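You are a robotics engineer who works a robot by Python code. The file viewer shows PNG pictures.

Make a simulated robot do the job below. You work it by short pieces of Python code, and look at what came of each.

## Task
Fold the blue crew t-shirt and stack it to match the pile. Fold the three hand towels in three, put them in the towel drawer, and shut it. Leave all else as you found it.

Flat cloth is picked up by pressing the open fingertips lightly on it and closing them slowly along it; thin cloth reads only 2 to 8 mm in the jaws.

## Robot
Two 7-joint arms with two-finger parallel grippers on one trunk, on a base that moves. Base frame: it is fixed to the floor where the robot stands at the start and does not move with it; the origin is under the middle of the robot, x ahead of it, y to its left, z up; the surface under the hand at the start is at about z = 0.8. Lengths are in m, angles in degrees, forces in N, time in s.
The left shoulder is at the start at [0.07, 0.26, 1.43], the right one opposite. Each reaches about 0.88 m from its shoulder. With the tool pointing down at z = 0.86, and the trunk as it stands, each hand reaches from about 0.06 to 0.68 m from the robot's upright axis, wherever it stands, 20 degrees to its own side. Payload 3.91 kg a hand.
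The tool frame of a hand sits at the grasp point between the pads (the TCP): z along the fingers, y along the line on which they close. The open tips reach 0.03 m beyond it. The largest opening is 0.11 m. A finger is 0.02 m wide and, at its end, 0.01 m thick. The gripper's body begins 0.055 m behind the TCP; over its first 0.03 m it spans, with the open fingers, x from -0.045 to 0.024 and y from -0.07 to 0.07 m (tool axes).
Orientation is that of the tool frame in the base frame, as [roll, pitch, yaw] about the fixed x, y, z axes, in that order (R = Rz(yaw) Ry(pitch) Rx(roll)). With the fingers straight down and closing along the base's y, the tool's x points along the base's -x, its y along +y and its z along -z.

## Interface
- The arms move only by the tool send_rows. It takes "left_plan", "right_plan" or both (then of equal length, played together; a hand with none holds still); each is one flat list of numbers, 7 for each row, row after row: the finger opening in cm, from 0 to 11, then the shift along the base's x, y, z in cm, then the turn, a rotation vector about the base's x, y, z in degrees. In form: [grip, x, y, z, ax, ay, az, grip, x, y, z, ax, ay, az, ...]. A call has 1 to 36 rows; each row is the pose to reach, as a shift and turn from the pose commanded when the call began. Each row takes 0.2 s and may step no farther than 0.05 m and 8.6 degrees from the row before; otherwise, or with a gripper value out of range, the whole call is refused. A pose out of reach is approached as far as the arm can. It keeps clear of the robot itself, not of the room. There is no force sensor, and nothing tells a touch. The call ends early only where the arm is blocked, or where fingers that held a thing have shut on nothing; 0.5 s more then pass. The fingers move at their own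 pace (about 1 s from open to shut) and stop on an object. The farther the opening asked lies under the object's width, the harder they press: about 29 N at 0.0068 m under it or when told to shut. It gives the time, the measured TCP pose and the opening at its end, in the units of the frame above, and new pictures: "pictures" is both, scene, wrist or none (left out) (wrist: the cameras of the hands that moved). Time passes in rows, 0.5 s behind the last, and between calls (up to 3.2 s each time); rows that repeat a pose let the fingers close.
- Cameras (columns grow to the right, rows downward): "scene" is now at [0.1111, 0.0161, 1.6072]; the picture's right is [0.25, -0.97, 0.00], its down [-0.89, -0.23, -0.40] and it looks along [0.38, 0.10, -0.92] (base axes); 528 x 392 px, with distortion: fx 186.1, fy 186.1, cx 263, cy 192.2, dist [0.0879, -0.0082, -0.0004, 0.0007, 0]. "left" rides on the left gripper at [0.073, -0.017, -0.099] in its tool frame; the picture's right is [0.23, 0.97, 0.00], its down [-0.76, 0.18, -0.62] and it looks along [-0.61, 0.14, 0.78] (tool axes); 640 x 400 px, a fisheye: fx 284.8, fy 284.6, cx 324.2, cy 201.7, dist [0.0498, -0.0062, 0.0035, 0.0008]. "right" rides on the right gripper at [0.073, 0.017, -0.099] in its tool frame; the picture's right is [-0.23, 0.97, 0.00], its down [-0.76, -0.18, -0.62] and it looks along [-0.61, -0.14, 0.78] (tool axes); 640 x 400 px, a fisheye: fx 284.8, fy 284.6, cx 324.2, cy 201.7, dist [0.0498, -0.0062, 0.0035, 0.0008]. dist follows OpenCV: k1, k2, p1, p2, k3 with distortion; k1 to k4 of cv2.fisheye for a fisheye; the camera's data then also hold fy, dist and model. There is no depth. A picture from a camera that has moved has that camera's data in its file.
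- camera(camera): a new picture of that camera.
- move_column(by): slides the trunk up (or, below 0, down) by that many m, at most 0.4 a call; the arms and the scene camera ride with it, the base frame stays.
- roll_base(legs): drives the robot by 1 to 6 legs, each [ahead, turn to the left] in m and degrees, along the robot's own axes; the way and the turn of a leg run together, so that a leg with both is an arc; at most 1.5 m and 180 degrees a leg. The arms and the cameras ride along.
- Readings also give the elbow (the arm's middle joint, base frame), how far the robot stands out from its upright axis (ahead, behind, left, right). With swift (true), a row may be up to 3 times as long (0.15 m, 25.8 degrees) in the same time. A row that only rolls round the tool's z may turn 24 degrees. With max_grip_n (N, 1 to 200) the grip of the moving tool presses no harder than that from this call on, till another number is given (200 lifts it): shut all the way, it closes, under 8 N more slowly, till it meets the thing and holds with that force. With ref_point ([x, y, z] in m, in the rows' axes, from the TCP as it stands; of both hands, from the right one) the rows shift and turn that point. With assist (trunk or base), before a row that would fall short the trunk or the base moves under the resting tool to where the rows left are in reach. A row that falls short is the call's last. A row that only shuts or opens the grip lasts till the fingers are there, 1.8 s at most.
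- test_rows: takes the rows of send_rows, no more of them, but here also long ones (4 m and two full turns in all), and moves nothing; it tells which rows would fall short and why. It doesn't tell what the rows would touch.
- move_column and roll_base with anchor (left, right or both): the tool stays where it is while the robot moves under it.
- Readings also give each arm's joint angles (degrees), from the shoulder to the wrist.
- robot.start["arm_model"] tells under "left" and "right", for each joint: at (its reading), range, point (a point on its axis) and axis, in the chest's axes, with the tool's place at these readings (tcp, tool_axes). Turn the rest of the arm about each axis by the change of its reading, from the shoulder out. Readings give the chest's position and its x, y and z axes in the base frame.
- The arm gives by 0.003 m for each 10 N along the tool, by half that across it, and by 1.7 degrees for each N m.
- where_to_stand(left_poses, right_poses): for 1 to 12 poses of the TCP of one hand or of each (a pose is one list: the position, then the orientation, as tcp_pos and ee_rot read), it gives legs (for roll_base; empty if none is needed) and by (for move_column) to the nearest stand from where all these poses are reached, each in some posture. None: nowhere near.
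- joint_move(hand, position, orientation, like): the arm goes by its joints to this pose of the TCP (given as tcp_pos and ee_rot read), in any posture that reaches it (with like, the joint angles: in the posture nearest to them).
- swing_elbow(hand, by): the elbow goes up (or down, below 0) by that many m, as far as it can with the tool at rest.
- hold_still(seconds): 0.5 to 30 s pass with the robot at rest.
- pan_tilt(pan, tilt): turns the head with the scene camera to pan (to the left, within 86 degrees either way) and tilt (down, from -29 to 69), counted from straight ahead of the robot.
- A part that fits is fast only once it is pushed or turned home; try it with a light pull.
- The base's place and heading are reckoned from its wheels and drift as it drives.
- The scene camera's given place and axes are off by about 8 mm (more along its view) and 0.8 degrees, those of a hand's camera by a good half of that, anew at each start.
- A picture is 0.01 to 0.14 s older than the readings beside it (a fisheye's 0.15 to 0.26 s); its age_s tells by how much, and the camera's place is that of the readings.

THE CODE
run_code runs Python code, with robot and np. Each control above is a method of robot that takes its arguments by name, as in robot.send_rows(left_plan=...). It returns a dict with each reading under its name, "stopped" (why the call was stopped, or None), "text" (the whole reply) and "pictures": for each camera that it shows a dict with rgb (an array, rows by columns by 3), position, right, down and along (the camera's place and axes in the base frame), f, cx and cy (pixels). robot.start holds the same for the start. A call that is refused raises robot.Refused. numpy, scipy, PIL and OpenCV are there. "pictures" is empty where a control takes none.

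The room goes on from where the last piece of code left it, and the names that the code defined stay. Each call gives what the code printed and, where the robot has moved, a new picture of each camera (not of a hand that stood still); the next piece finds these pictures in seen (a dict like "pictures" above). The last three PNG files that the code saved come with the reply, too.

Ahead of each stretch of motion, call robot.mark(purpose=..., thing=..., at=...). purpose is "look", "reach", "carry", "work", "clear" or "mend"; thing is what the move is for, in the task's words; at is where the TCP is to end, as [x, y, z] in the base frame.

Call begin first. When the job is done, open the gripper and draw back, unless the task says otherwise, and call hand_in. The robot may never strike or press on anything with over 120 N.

Request:
begin()

```text
The code runs in /workdir/runs/start0.
time_s: 0.0
left_tcp_pos: [0.5085, 0.3701, 0.9118]
left_ee_rot: [180.0, -0.1, 179.7]
left_opening: 0.1101
left_joint angles: [16.8, 4.4, 12.5, 82.9, 2.7, -100.3, -16.2]
left_elbow: [0.208, 0.296, 1.078]
right_tcp_pos: [0.4462, -0.0988, 0.945]
right_ee_rot: [180.0, 0.0, -179.9]
right_opening: 0.1101
right_joint angles: [10.7, -4.4, -23.0, 97.1, 0.4, -108.7, 23.0]
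right_elbow: [0.1679, -0.219, 1.065]
trunk travel left (down, up): [-0.94, 0.0]
robot x, y, heading: [0.0029, 0.0008, -0.1]
stands out: [0.56, 0.28, 0.44, 0.32]
chest position: [0.0002, 0.0001, 1.4299]
chest axes: [[1.0, 0.0, -0.0001], [0.0, 1.0, -0.0001], [0.0001, 0.0001, 1.0]]
head pan, tilt: [14.7, 66.6]
at 0 s; pictures: scene, right, left
```

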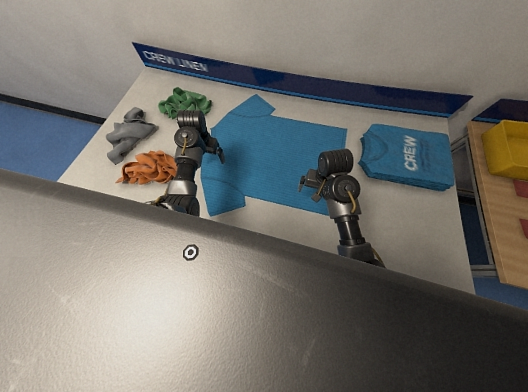

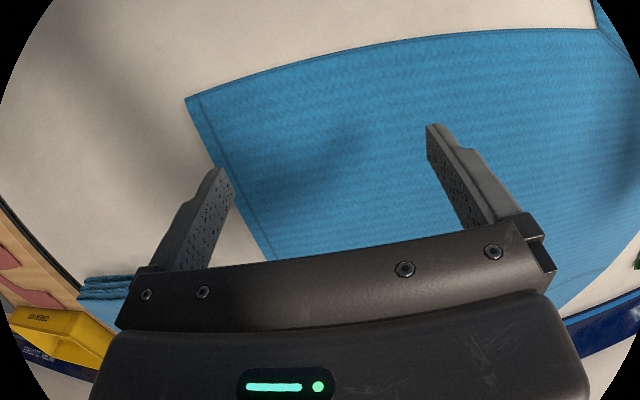

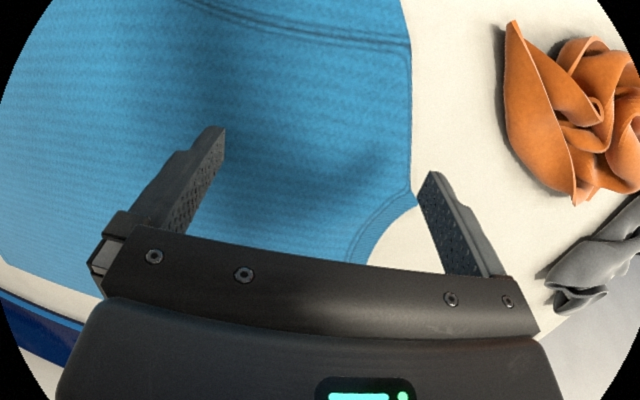

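```python
import cv2, json
from PIL import Image
s=robot.start
print(s.keys())
for k,v in s.items():
    if k not in('pictures','text'): print(k,v)
for k,p in s['pictures'].items():
    print(k,{a:(b if a!='rgb' else b.shape) for a,b in p.items()})
im=s['pictures']['scene']['rgb']
Image.fromarray(im).resize((528*3,392*3),Image.LANCZOS).save('s0.png')
print([a for a in dir(robot) if not a.startswith('_')])
```

```text
dict_keys(['stopped', 'text', 'time_s', 'left_tcp_pos', 'left_ee_rot', 'left_opening', 'left_joint angles', 'left_elbow', 'right_tcp_pos', 'right_ee_rot', 'right_opening', 'right_joint angles', 'right_elbow', 'trunk travel left (down, up)', 'robot x, y, heading', 'stands out', 'chest position', 'chest axes', 'head pan, tilt', 'pictures', 'arm_model'])
stopped None
time_s 0.0
left_tcp_pos [0.5085, 0.3701, 0.9118]
left_ee_rot [180.0, -0.1, 179.7]
left_opening 0.1101
left_joint angles [16.8, 4.4, 12.5, 82.9, 2.7, -100.3, -16.2]
left_elbow [0.208, 0.296, 1.078]
right_tcp_pos [0.4462, -0.0988, 0.945]
right_ee_rot [180.0, 0.0, -179.9]
right_opening 0.1101
right_joint angles [10.7, -4.4, -23.0, 97.1, 0.4, -108.7, 23.0]
right_elbow [0.1679, -0.219, 1.065]
trunk travel left (down, up) [-0.94, 0.0]
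robot x, y, heading [0.0029, 0.0008, -0.1]
stands out [0.56, 0.28, 0.44, 0.32]
chest position [0.0002, 0.0001, 1.4299]
chest axes [[1.0, 0.0, -0.0001], [0.0, 1.0, -0.0001], [0.0001, 0.0001, 1.0]]
head pan, tilt [14.7, 66.6]
arm_model {'left': {'at': [16.75, 4.37, 12.52, 82.86, 2.73, -100.26, -16.18], 'range': [[-66.0, 170.0], [-23.0, 147.0], [-147.0, 147.0], [2.0, 144.0], [-84.0, 84.0], [-115.0, 115.0], [-172.0, 172.0]], 'point': [[0.0698, 0.1877, 0.0001], [0.0698, 0.26, 0.0001], [0.1025, 0.2687, -0.1083], [0.2075, 0.2956, -0.3519], [0.4352, 0.3491, -0.3415], [0.5085, 0.37, -0.3278], [0.5085, 0.37, -0.3828]], 'axis': [[0.0, -1.0, -0.0001], [0.9575, 0.0, 0.2884], [-0.2876, -0.0763, 0.9547], [0.229, -0.9734, -0.0088], [-0.1697, -0.0488, 0.9843], [0.2744, -0.9616, -0.0004], [0.0015, 0.0, 1.0]], 'slides': [False, False, False, False, False, False, False], 'tcp': [0.5083, 0.37, -0.5178], 'tool_axes': [[-1.0, 0.0044, 0.0015], [0.0044, 1.0, 0.0], [-0.0015, 0.0, -1.0]]}, 'right': {'at': [10.65, -4.42, -23.01, 97.15, 0.4, -108.68, 22.98], 'range': [[-66.0, 170.0], [-23.0, 147.0], [-147.0, 147.0], [2.0, 144.0], [-84.0, 84.0], [-115.0, 115.0], [-172.0, 172.0]], 'point': [[0.0698, -0.1879, 0.0001], [0.0698, -0.2603, 0.0001], [0.0907, -0.2515, -0.1112], [0.1675, -0.219, -0.3645], [0.3783, -0.1276, -0.3196], [0.4459, -0.0989, -0.2947], [0.4459, -0.0989, -0.3497]], 'axis': [[0.0, -1.0, -0.0001], [-0.9827, 0.0, -0.185], [0.1844, 0.0771, -0.9798], [0.3973, -0.9177, 0.0026], [0.2948, 0.125, -0.9473], [0.3912, -0.9203, 0.0004], [0.0001, -0.0003, -1.0]], 'slides': [False, False, False, False, False, False, False], 'tcp': [0.4459, -0.099, -0.4847], 'tool_axes': [[-1.0, -0.0009, -0.0001], [-0.0009, 1.0, -0.0003], [0.0001, -0.0003, -1.0]]}}
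scene {'position': array([0.1111, 0.0161, 1.6072]), 'right': array([ 2.534e-01, -9.674e-01,  1.000e-04]), 'down': array([-0.8876, -0.2325, -0.3977]), 'along': array([ 0.3847,  0.1007, -0.9175]), 'f': 186.1, 'cx': 263.0, 'cy': 192.2, 'fy': 186.1, 'dist': array([ 0.0879, -0.0082, -0.0004,  0.0007,  0.    ]), 'model': 'radial', 'age_s': 0.031, 'rgb': (392, 528, 3)}
right {'position': array([ 0.3734, -0.0813,  1.0434]), 'right': array([ 2.260e-01,  9.742e-01, -2.000e-04]), 'down': array([ 0.7617, -0.1766,  0.6234]), 'along': array([ 0.6072, -0.1411, -0.7819]), 'f': 284.8, 'cx': 324.2, 'cy': 201.7, 'fy': 284.6, 'dist': array([ 0.0498, -0.0062,  0.0035,  0.0008]), 'model': 'fisheye', 'age_s': 0.199, 'rgb': (400, 640, 3)}
left {'position': array([0.4355, 0.3535, 1.0124]), 'right': array([-2.231e-01,  9.748e-01,  3.000e-04]), 'down': array([0.7633, 0.1746, 0.622 ]), 'along': array([ 0.6062,  0.139 , -0.7831]), 'f': 284.8, 'cx': 324.2, 'cy': 201.7, 'fy': 284.6, 'dist': array([ 0.0498, -0.0062,  0.0035,  0.0008]), 'model': 'fisheye', 'age_s': 0.233, 'rgb': (400, 640, 3)}
['Refused', 'start']
at 0 s; pictures: s0.png
```

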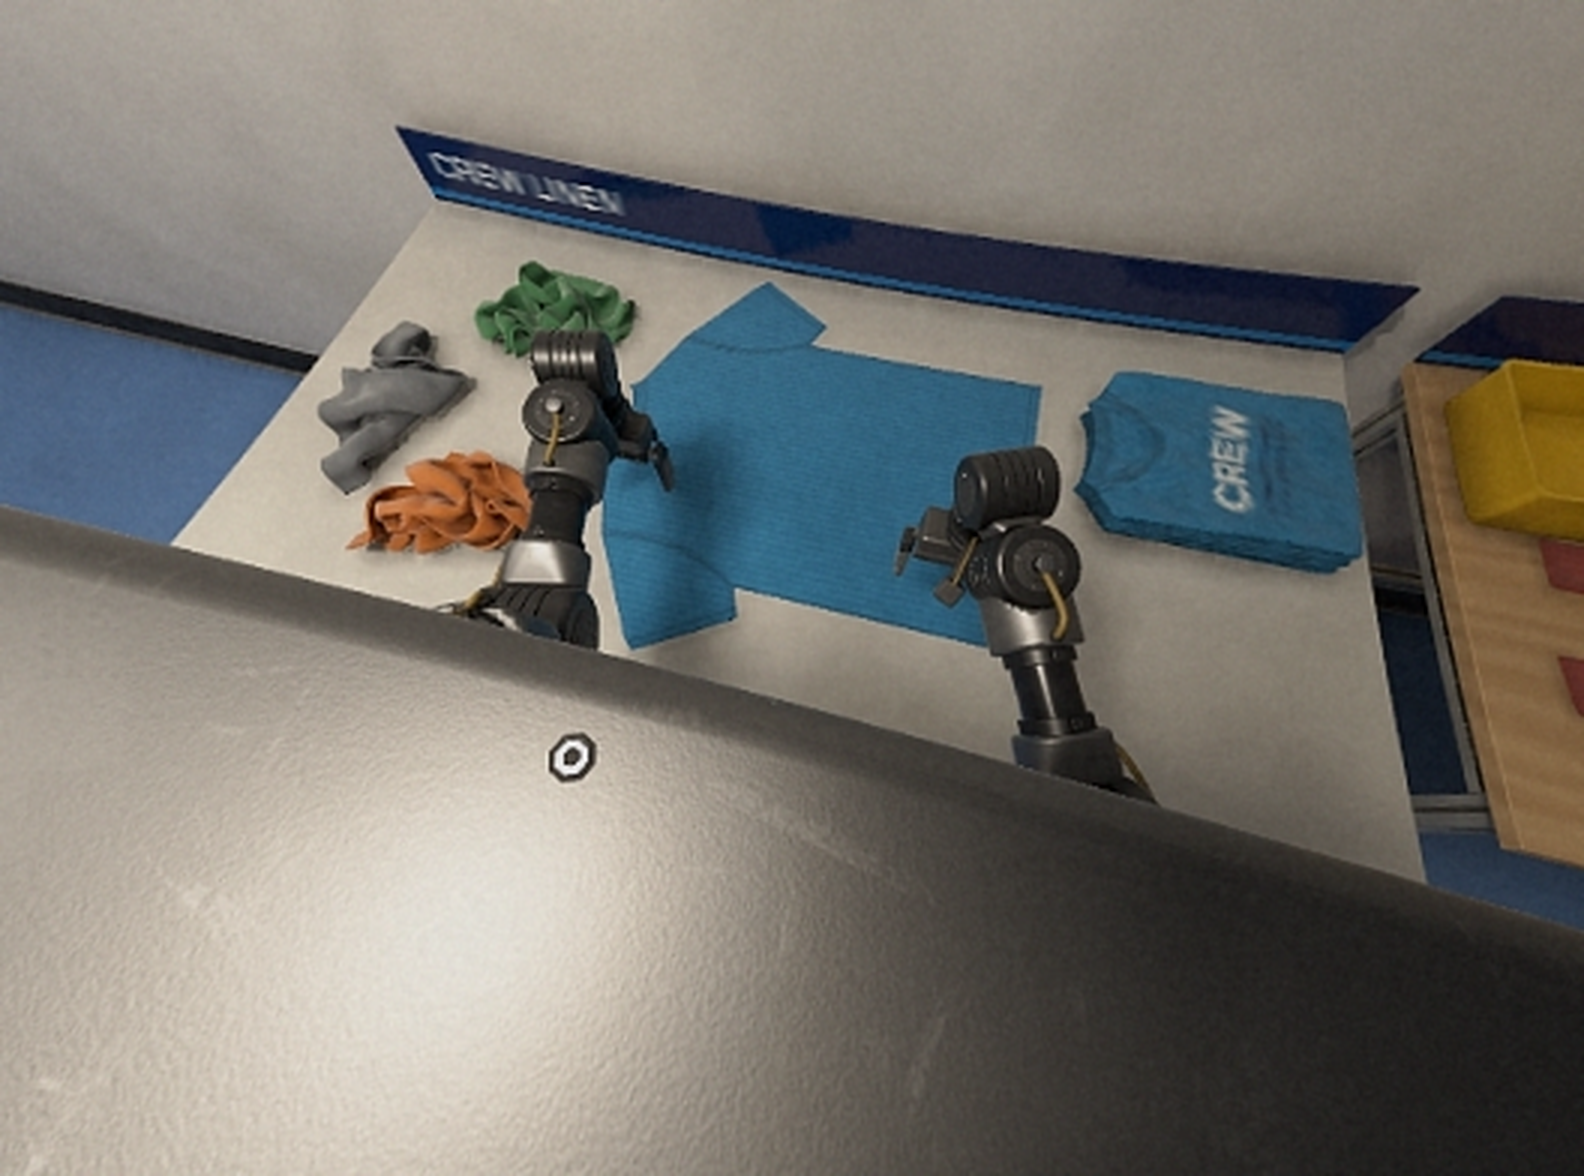

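```python
lib = r'''
import numpy as np, cv2
from PIL import Image, ImageDraw
from scipy.spatial.transform import Rotation as Rot
def KK(p): return np.array([[p['f'],0,p['cx']],[0,p.get('fy',p['f']),p['cy']],[0,0,1.]])
def RR(p): return np.array([p['right'],p['down'],p['along']],float)
def proj(p,P):
    P=np.asarray(P,float); sh=P.shape[:-1]
    c=(P.reshape(-1,3)-np.array(p['position']))@RR(p).T
    d=p['dist']
    if p['model']=='fisheye':
        r=np.hypot(c[:,0],c[:,1]); th=np.arctan2(r,c[:,2])
        thd=th*(1+d[0]*th**2+d[1]*th**4+d[2]*th**6+d[3]*th**8)
        x=c[:,0]/np.maximum(r,1e-9)*thd; y=c[:,1]/np.maximum(r,1e-9)*thd
        bad=th>1.4
    else:
        z=np.maximum(c[:,2],1e-6); a=c[:,0]/z; b=c[:,1]/z; r2=a*a+b*b
        k=1+d[0]*r2+d[1]*r2**2+d[4]*r2**3
        x=a*k+2*d[2]*a*b+d[3]*(r2+2*a*a); y=b*k+d[2]*(r2+2*b*b)+2*d[3]*a*b
        bad=(c[:,2]<=0.01)|(r2>6)
    u=x*p['f']+p['cx']; v=y*p['fy']+p['cy']
    u[bad]=-1000; v[bad]=-1000
    return np.stack([u,v],-1).reshape(*sh,2)
def ray(p,uv):
    uv=np.asarray(uv,float).reshape(-1,2)
    if p['model']=='fisheye':
        d=p['dist']; x=(uv[:,0]-p['cx'])/p['f']; y=(uv[:,1]-p['cy'])/p['fy']; thd=np.hypot(x,y); th=thd.copy()
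        for i in range(30): th=thd/(1+d[0]*th**2+d[1]*th**4+d[2]*th**6+d[3]*th**8)
        c=np.stack([np.sin(th)*x/np.maximum(thd,1e-9),np.sin(th)*y/np.maximum(thd,1e-9),np.cos(th)],-1)
    else:
        n=cv2.undistortPointsIter(uv.reshape(-1,1,2),KK(p),np.array(p['dist'],float),None,None,(3,100,1e-9)).reshape(-1,2)
        c=np.c_[n,np.ones(len(n))]; c/=np.linalg.norm(c,axis=1)[:,None]
    return c@RR(p)
def back(p,uv,z):
    r=ray(p,uv); o=np.array(p['position']); t=(z-o[2])/r[:,2]
    out=o+r*t[:,None]
    return out[0] if np.ndim(uv)==1 else out
def tri(obs):
    A=np.zeros((3,3)); b=np.zeros(3)
    for p,uv in obs:
        r=ray(p,uv)[0]; M=np.eye(3)-np.outer(r,r); A+=M; b+=M@np.array(p['position'])
    X=np.linalg.solve(A,b)
    return X,[np.round(proj(p,X)-np.array(uv),1).tolist() for p,uv in obs]
def ortho(p,z,xr,yr,res=0.001,grid=0.1,name=None,pts=None,gain=1.0):
    xs=np.arange(xr[1],xr[0],-res); ys=np.arange(yr[1],yr[0],-res)
    X,Y=np.meshgrid(xs,ys,indexing='ij')
    uv=proj(p,np.stack([X,Y,np.full_like(X,z)],-1)).astype(np.float32)
    im=cv2.remap(p['rgb'],uv[...,0],uv[...,1],cv2.INTER_CUBIC)
    if gain!=1: im=np.clip(im*float(gain),0,255).astype(np.uint8)
    if grid:
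        ov=im.copy()
        for x in np.arange(np.ceil(xr[0]/grid)*grid,xr[1],grid):
            r=int(round((xr[1]-x)/res)); cv2.line(ov,(0,r),(im.shape[1],r),(255,255,0),1)
        for y in np.arange(np.ceil(yr[0]/grid)*grid,yr[1],grid):
            c=int(round((yr[1]-y)/res)); cv2.line(ov,(c,0),(c,im.shape[0]),(255,255,0),1)
        im=cv2.addWeighted(ov,0.3,im,0.7,0)
        for x in np.arange(np.ceil(xr[0]/grid)*grid,xr[1],grid):
            r=int(round((xr[1]-x)/res)); cv2.putText(im,'%.2f'%x,(2,r-2),0,0.42,(255,0,0),1,cv2.LINE_AA)
        for y in np.arange(np.ceil(yr[0]/grid)*grid,yr[1],grid):
            c=int(round((yr[1]-y)/res)); cv2.putText(im,'%.2f'%y,(c+2,12),0,0.42,(255,0,0),1,cv2.LINE_AA)
    if pts is not None:
        for q in pts: cv2.circle(im,(int(round((yr[1]-q[1])/res)),int(round((xr[1]-q[0])/res))),4,(255,0,255),1,cv2.LINE_AA)
    if name: Image.fromarray(im).save(name)
    return im
def crop(p,box,k=4,name='c.png',gain=1.0,pts=None):
    im=p['rgb'] if isinstance(p,dict) else p
    x0,y0,x1,y1=box
    c=cv2.resize(im[y0:y1,x0:x1],None,fx=k,fy=k,interpolation=cv2.INTER_CUBIC)
    if gain!=1: c=np.clip(c*float(gain),0,255).astype(np.uint8)
    st=10 if k>=5 else 20
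    for x in range((x0//st+1)*st,x1,st):
        u=int((x-x0+.5)*k); cv2.line(c,(u,0),(u,6),(255,0,0),1); cv2.putText(c,str(x),(u-12,18),0,0.4,(255,0,0),1,cv2.LINE_AA)
    for y in range((y0//st+1)*st,y1,st):
        v=int((y-y0+.5)*k); cv2.line(c,(0,v),(6,v),(255,0,0),1); cv2.putText(c,str(y),(8,v+4),0,0.4,(255,0,0),1,cv2.LINE_AA)
    if pts is not None:
        for q in pts: cv2.circle(c,(int((q[0]-x0+.5)*k),int((q[1]-y0+.5)*k)),4,(255,0,255),1,cv2.LINE_AA)
    if name: Image.fromarray(c).save(name)
    return c
'''
open('lib.py','w').write(lib); exec(lib)
np.set_printoptions(precision=4,suppress=True,linewidth=160)
P0=robot.start['pictures']
ortho(P0['scene'],0.8,(0.1,1.1),(-0.9,1.1),0.0013,name='o1.png')
a=ortho(P0['left'],0.8,(0.2,1.0),(-0.4,0.9),0.0013,name='o2.png')
a=ortho(P0['right'],0.8,(0.2,1.0),(-0.7,0.6),0.0013,name='o3.png')
```

```text
at 0 s; pictures: o1.png, o2.png, o3.png
```

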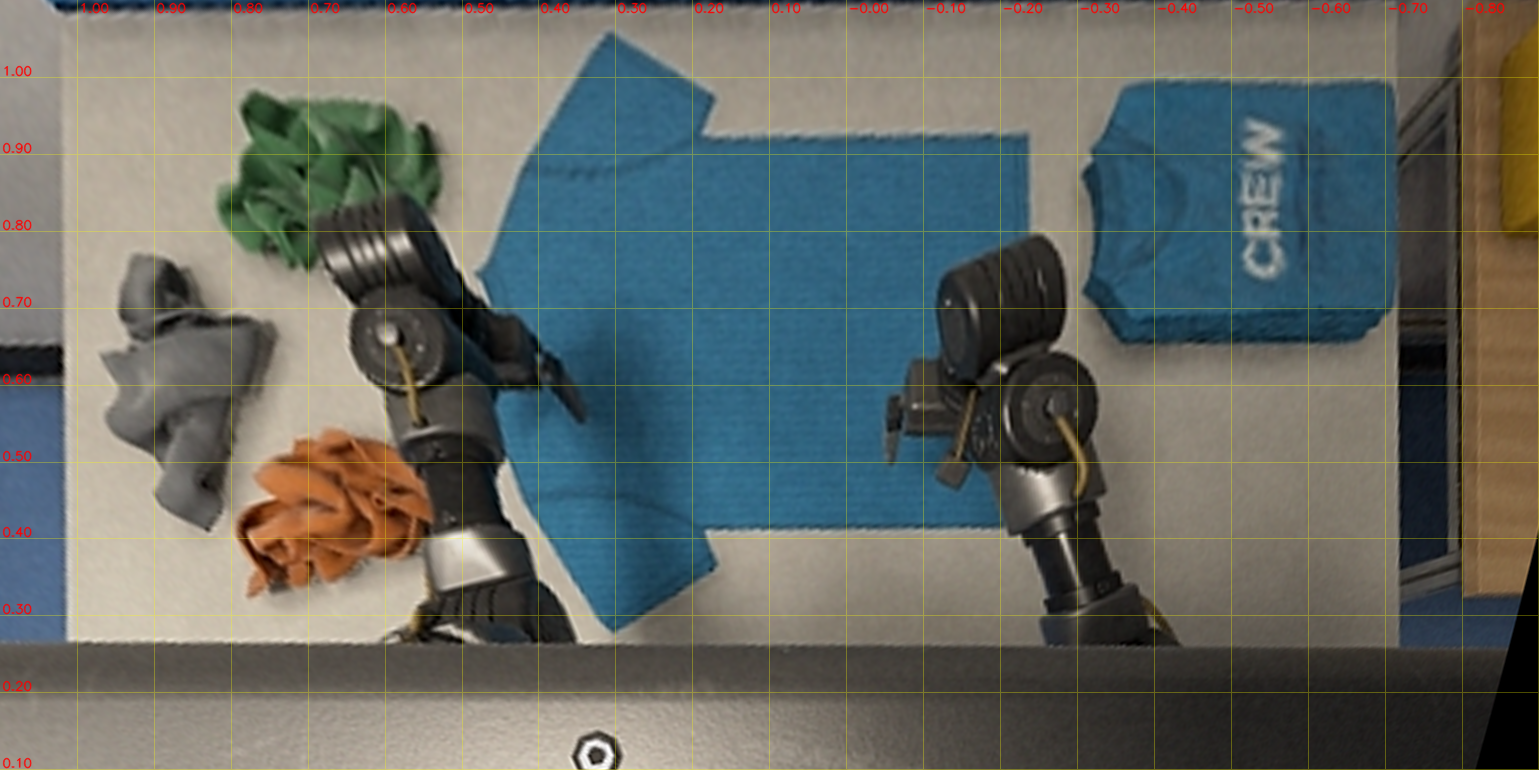

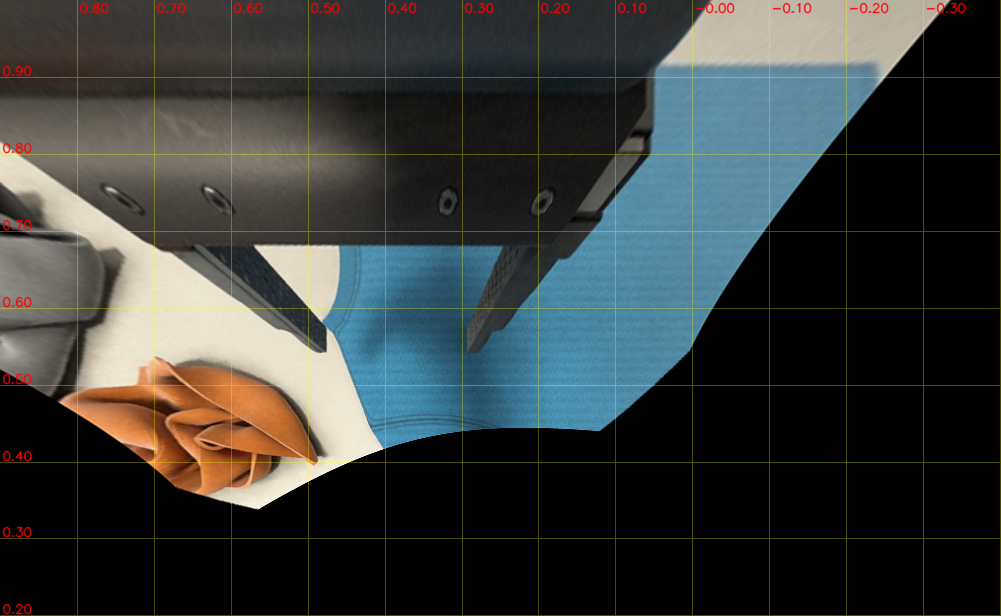

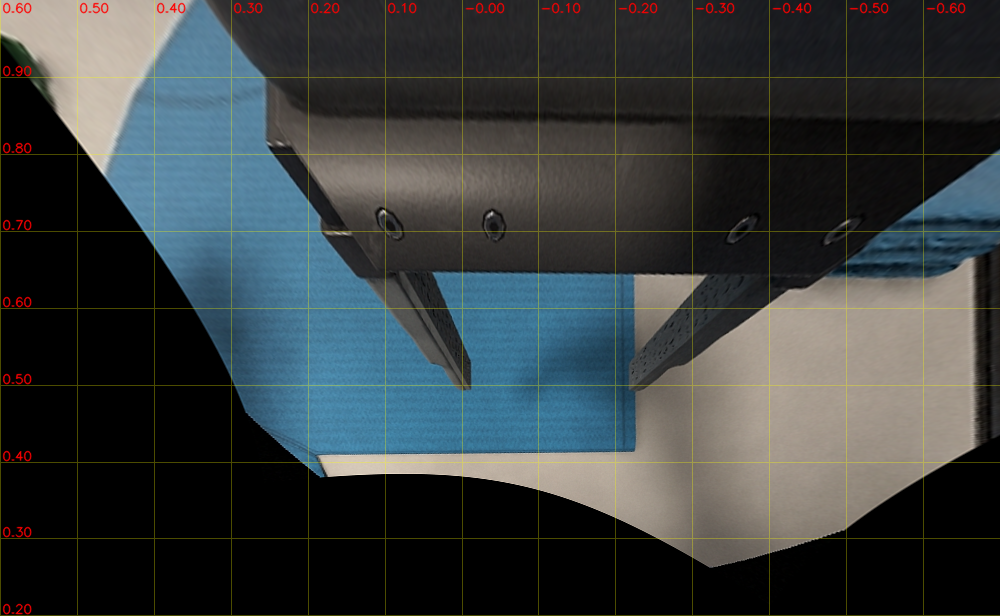

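```python
robot.mark(purpose="look",thing="towel drawer",at=[0.5085,0.3701,0.9118])
r1=robot.pan_tilt(pan=75,tilt=42); HL=r1['pictures']['scene']
r2=robot.pan_tilt(pan=-70,tilt=42); HR=r2['pictures']['scene']
Image.fromarray(HL['rgb']).resize((528*3,392*3),Image.LANCZOS).save('a.png')
Image.fromarray(HR['rgb']).resize((528*3,392*3),Image.LANCZOS).save('b.png')
print(r2['text'])
```

```text
time_s: 4.4
left_tcp_pos: [0.5085, 0.3701, 0.9118]
left_ee_rot: [180.0, -0.1, 179.7]
left_opening: 0.1101
left_joint angles: [16.8, 4.4, 12.5, 82.9, 2.7, -100.3, -16.2]
left_elbow: [0.208, 0.296, 1.078]
right_tcp_pos: [0.4462, -0.0988, 0.945]
right_ee_rot: [180.0, 0.0, -179.9]
right_opening: 0.1101
right_joint angles: [10.7, -4.4, -23.0, 97.1, 0.4, -108.7, 23.0]
right_elbow: [0.1679, -0.219, 1.065]
trunk travel left (down, up): [-0.94, 0.0]
robot x, y, heading: [0.0029, 0.0008, -0.1]
stands out: [0.56, 0.28, 0.44, 0.32]
chest position: [0.0002, 0.0001, 1.4299]
chest axes: [[1.0, 0.0, -0.0001], [0.0, 1.0, -0.0001], [0.0001, 0.0001, 1.0]]
head pan, tilt: [-70.0, 42.0]
at 4 s; pictures: scene, a.png, b.png
```

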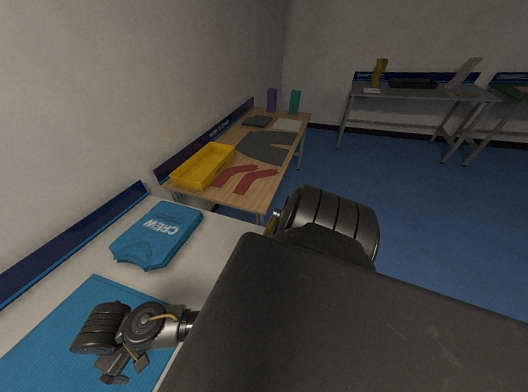

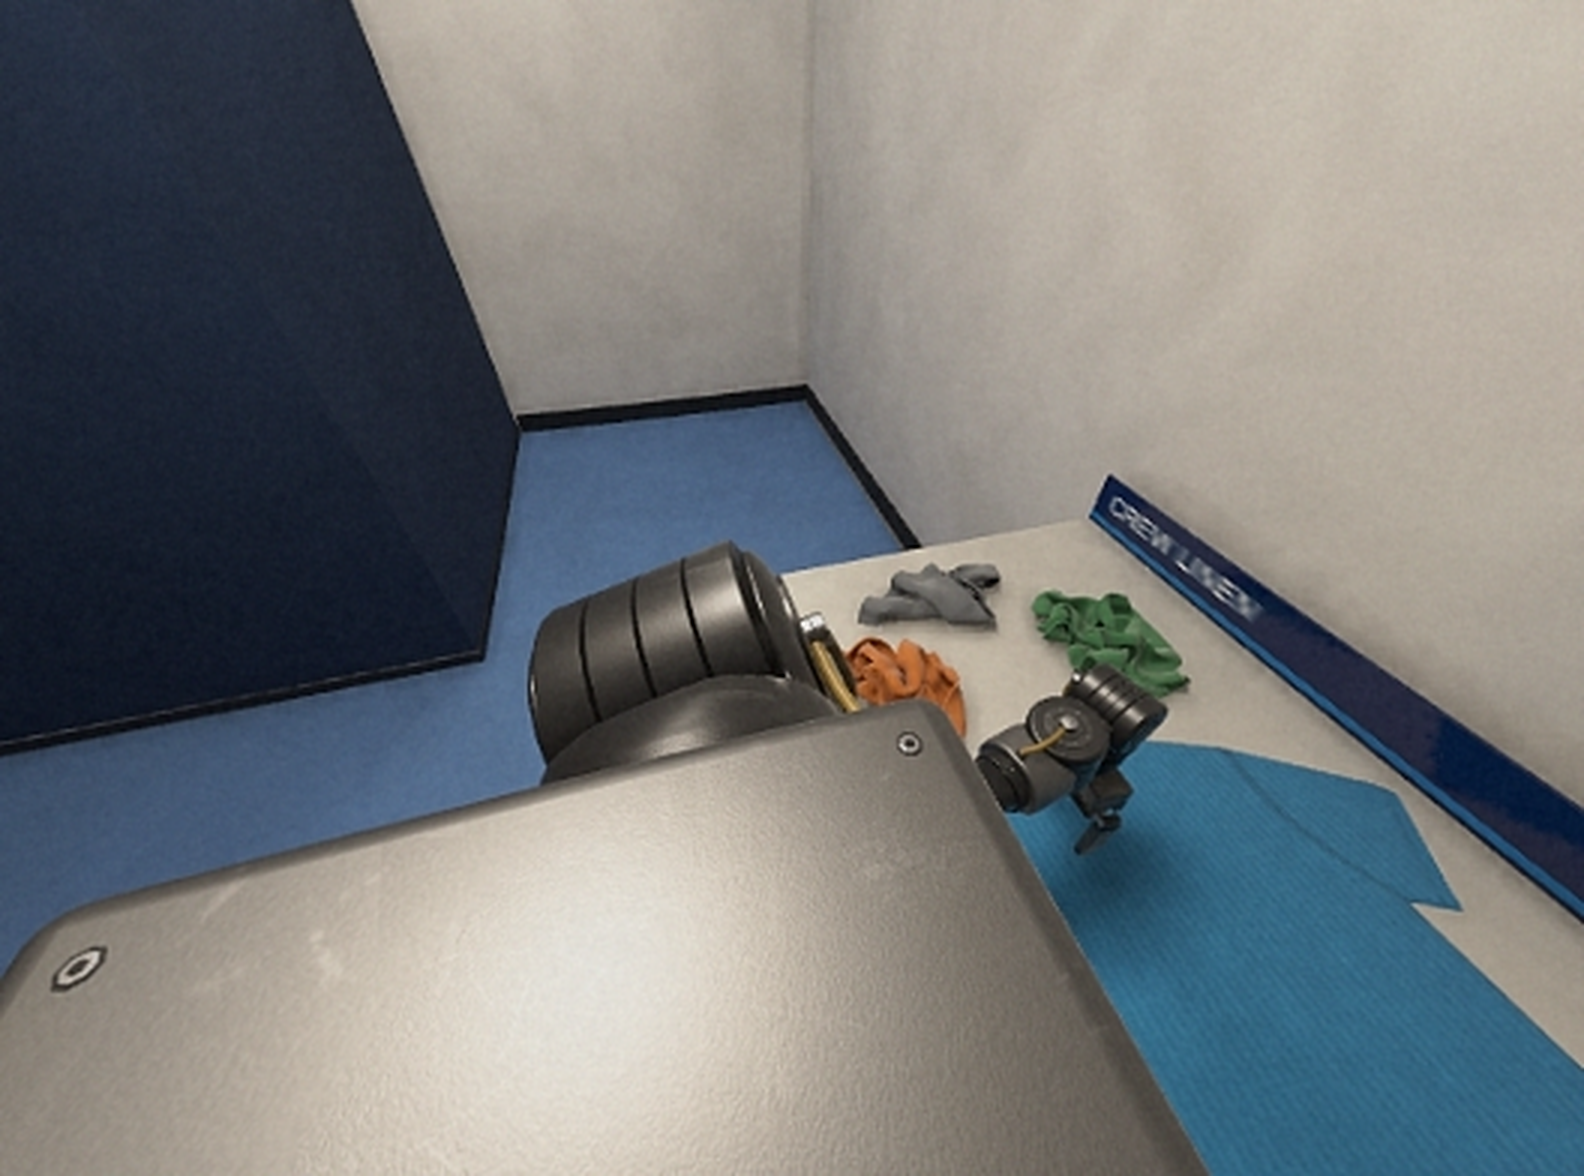

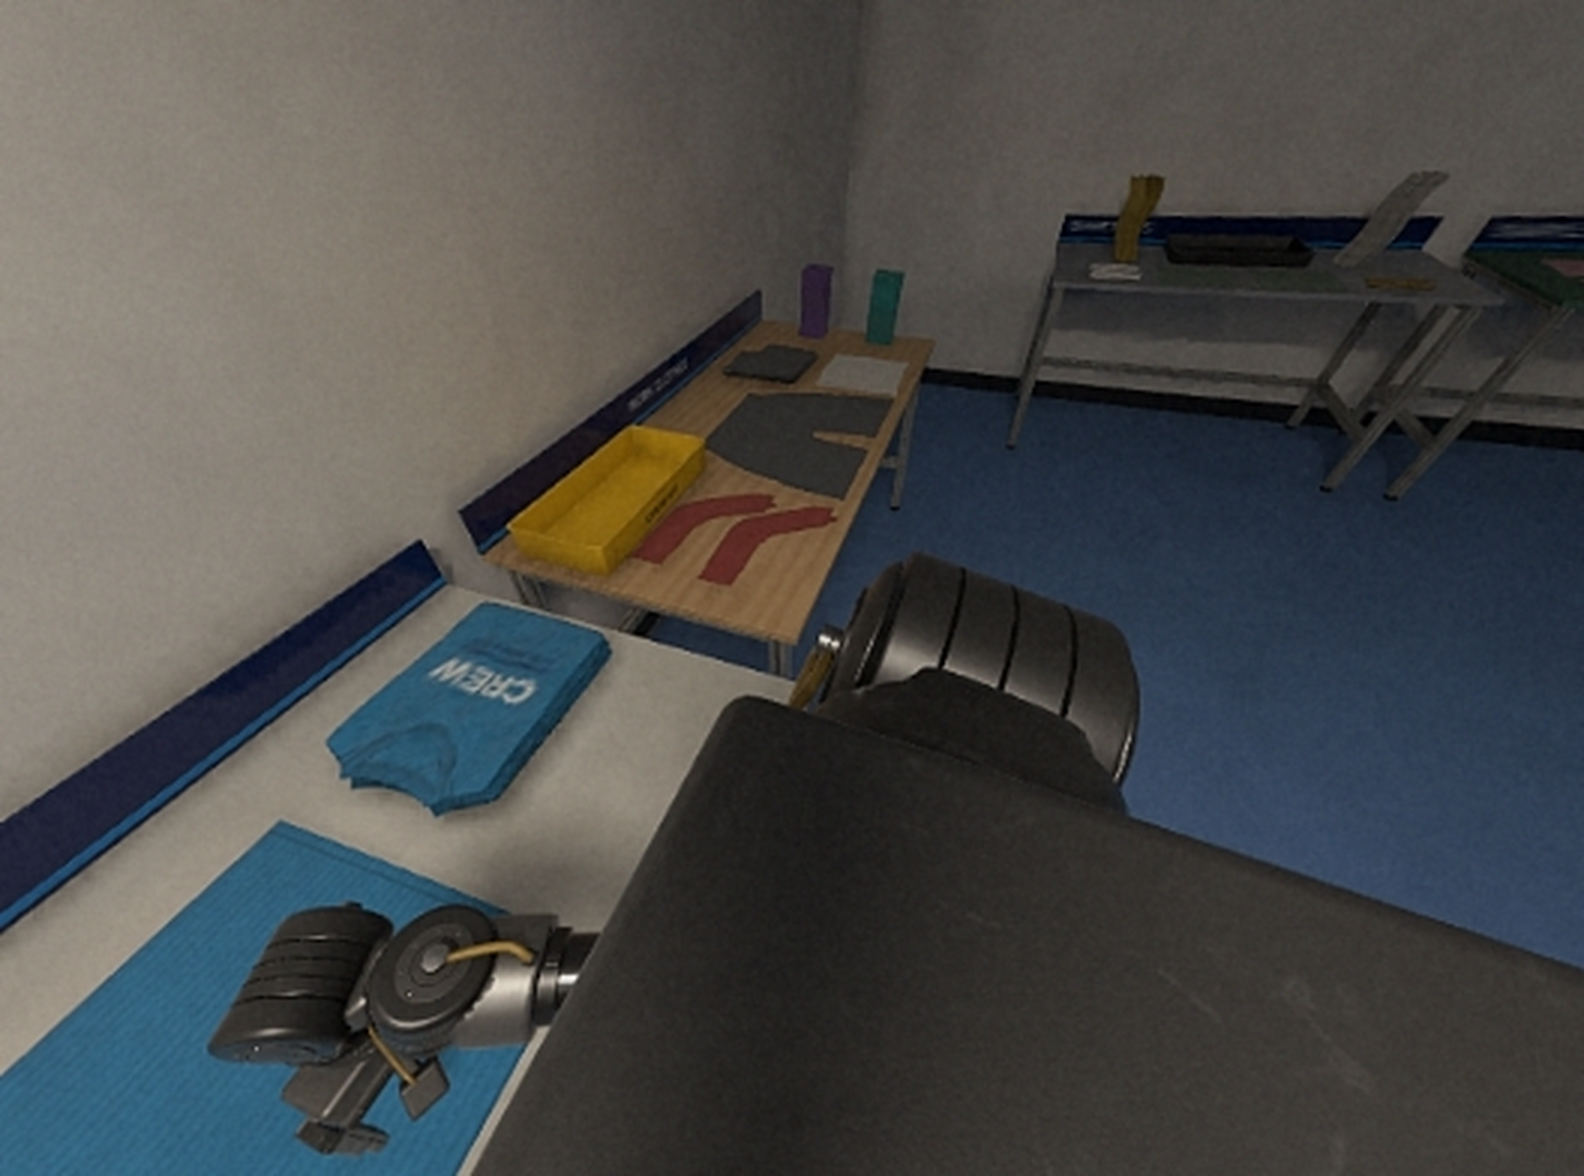

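```python
robot.mark(purpose="look",thing="blue crew t-shirt",at=[0.5085,0.3701,0.9118])
r=robot.pan_tilt(pan=0,tilt=60); S1=r['pictures']['scene']
print({k:v for k,v in S1.items() if k!='rgb'})
for H in (HL,HR): print(H['position'],H['along'])
crop(S1,(110,90,430,290),5,'a.png')
ortho(HR,0.865,(0.55,1.05),(-0.8,-0.2),0.0006,name='b.png',gain=1.4)
ortho(HR,0.8,(-0.1,1.15),(-1.0,0.2),0.0012,name='c.png',gain=1.4)
```

```text
{'position': array([0.1222, 0.0001, 1.615 ]), 'right': array([-0.0002, -1.    ,  0.0001]), 'down': array([-0.8656,  0.0002, -0.5007]), 'along': array([ 0.5007, -0.0002, -0.8656]), 'f': 186.1, 'cx': 263.0, 'cy': 192.2, 'fy': 186.1, 'dist': array([ 0.0879, -0.0082, -0.0004,  0.0007,  0.    ]), 'model': 'radial', 'age_s': 0.04}
[0.074  0.0884 1.6407] [ 0.1929  0.717  -0.6698]
[ 0.0814 -0.0857  1.6407] [ 0.2534 -0.6982 -0.6696]
at 6 s; pictures: scene, a.png, b.png, c.png
```

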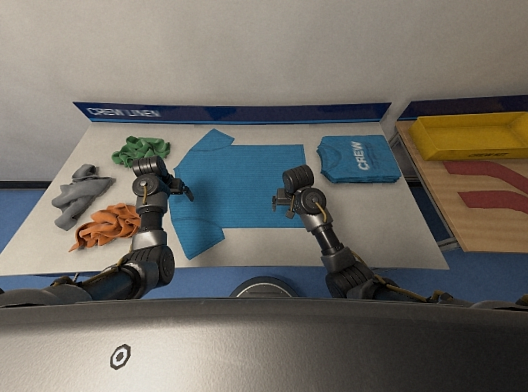

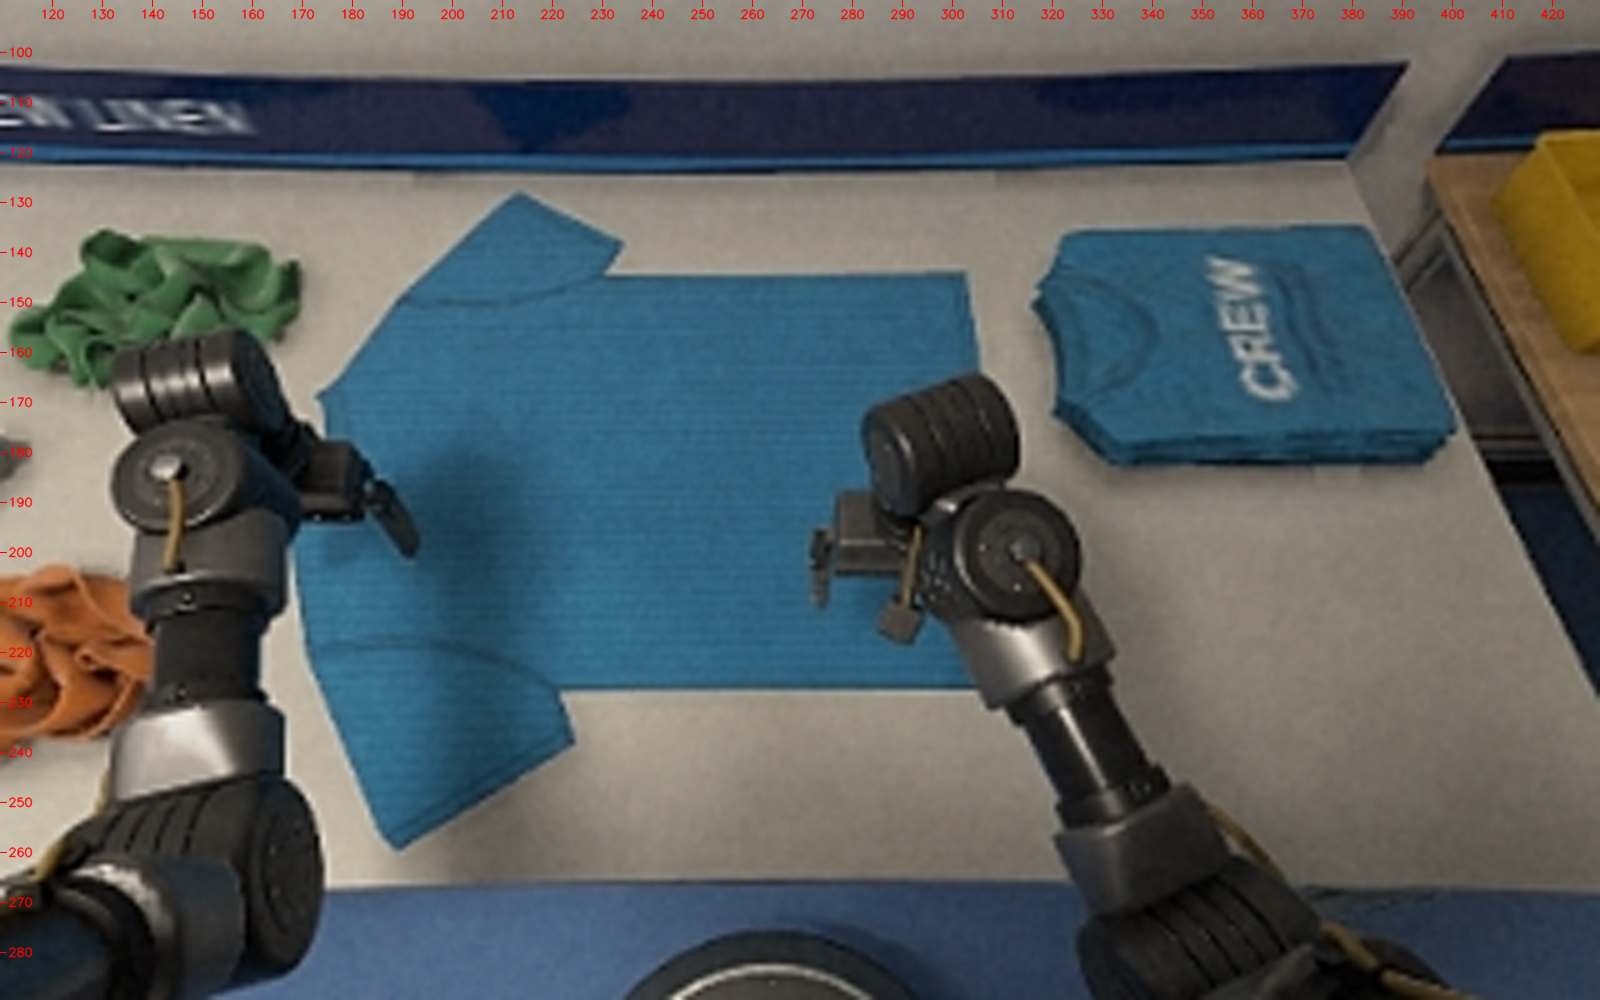

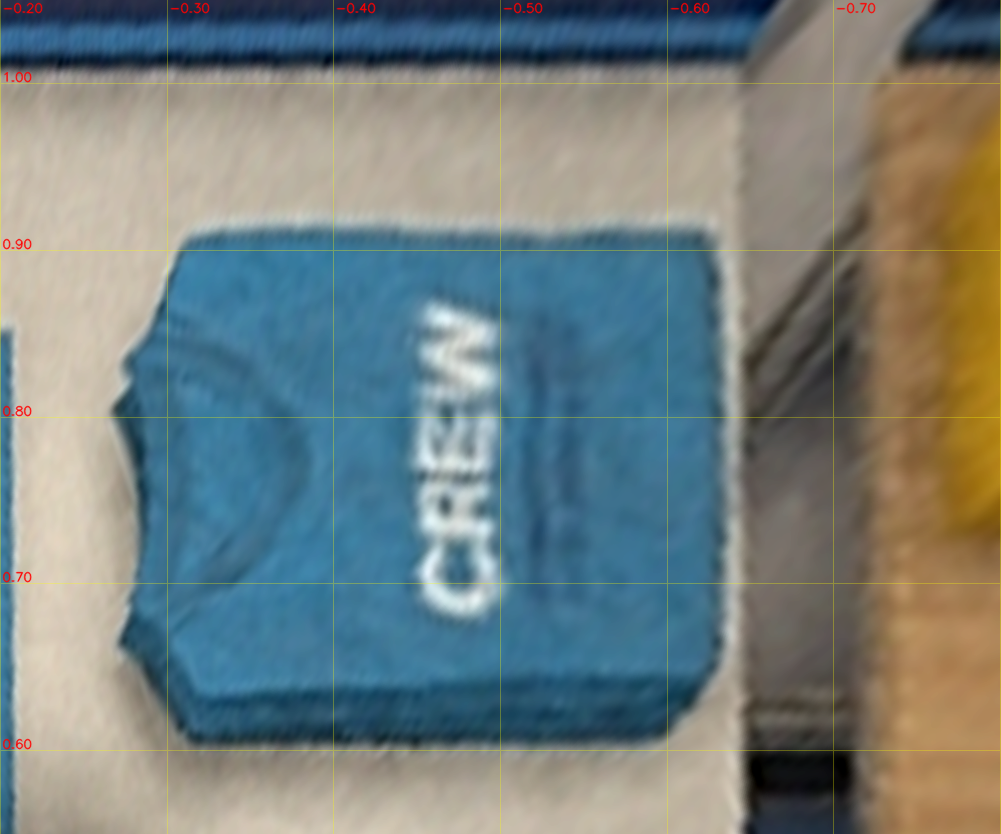

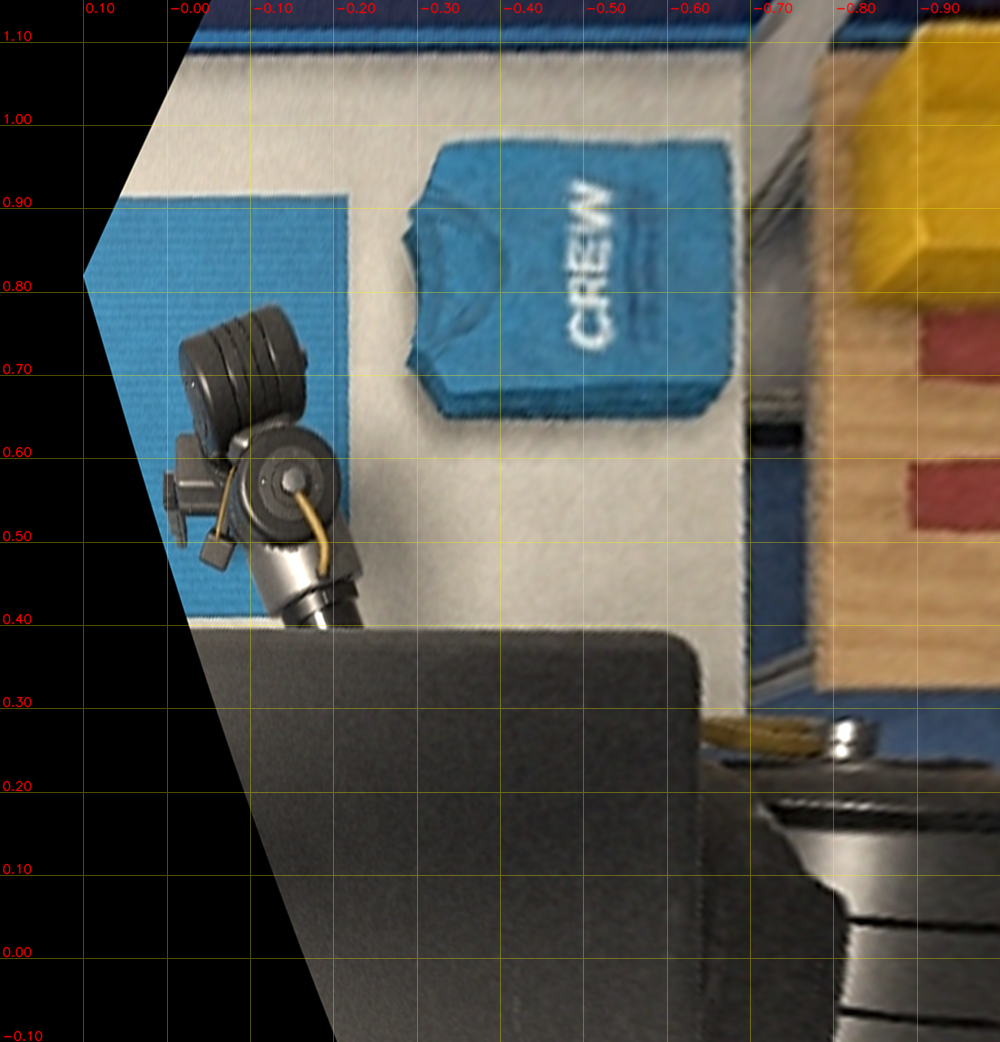

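```python
ortho(S1,0.8,(0.05,1.15),(-0.9,1.1),0.0013,name='a.png')
crop(S1,(0,220,528,320),3,'b.png',gain=1.6)
print(back(S1,[[263,266],[100,270],[430,268],[448,269],[0,275]],0.8))
print(back(S1,[[263,276]],0.25),back(S1,[[263,276]],0.15))
```

```text
[[ 0.2464  0.0001  0.8   ]
 [ 0.2458  0.6309  0.8   ]
 [ 0.2538 -0.6469  0.8   ]
 [ 0.2529 -0.7091  0.8   ]
 [ 0.2435  0.9625  0.8   ]]
[[0.2693 0.0001 0.25  ]] [[0.2801 0.0001 0.15  ]]
at 6 s; pictures: a.png, b.png
```

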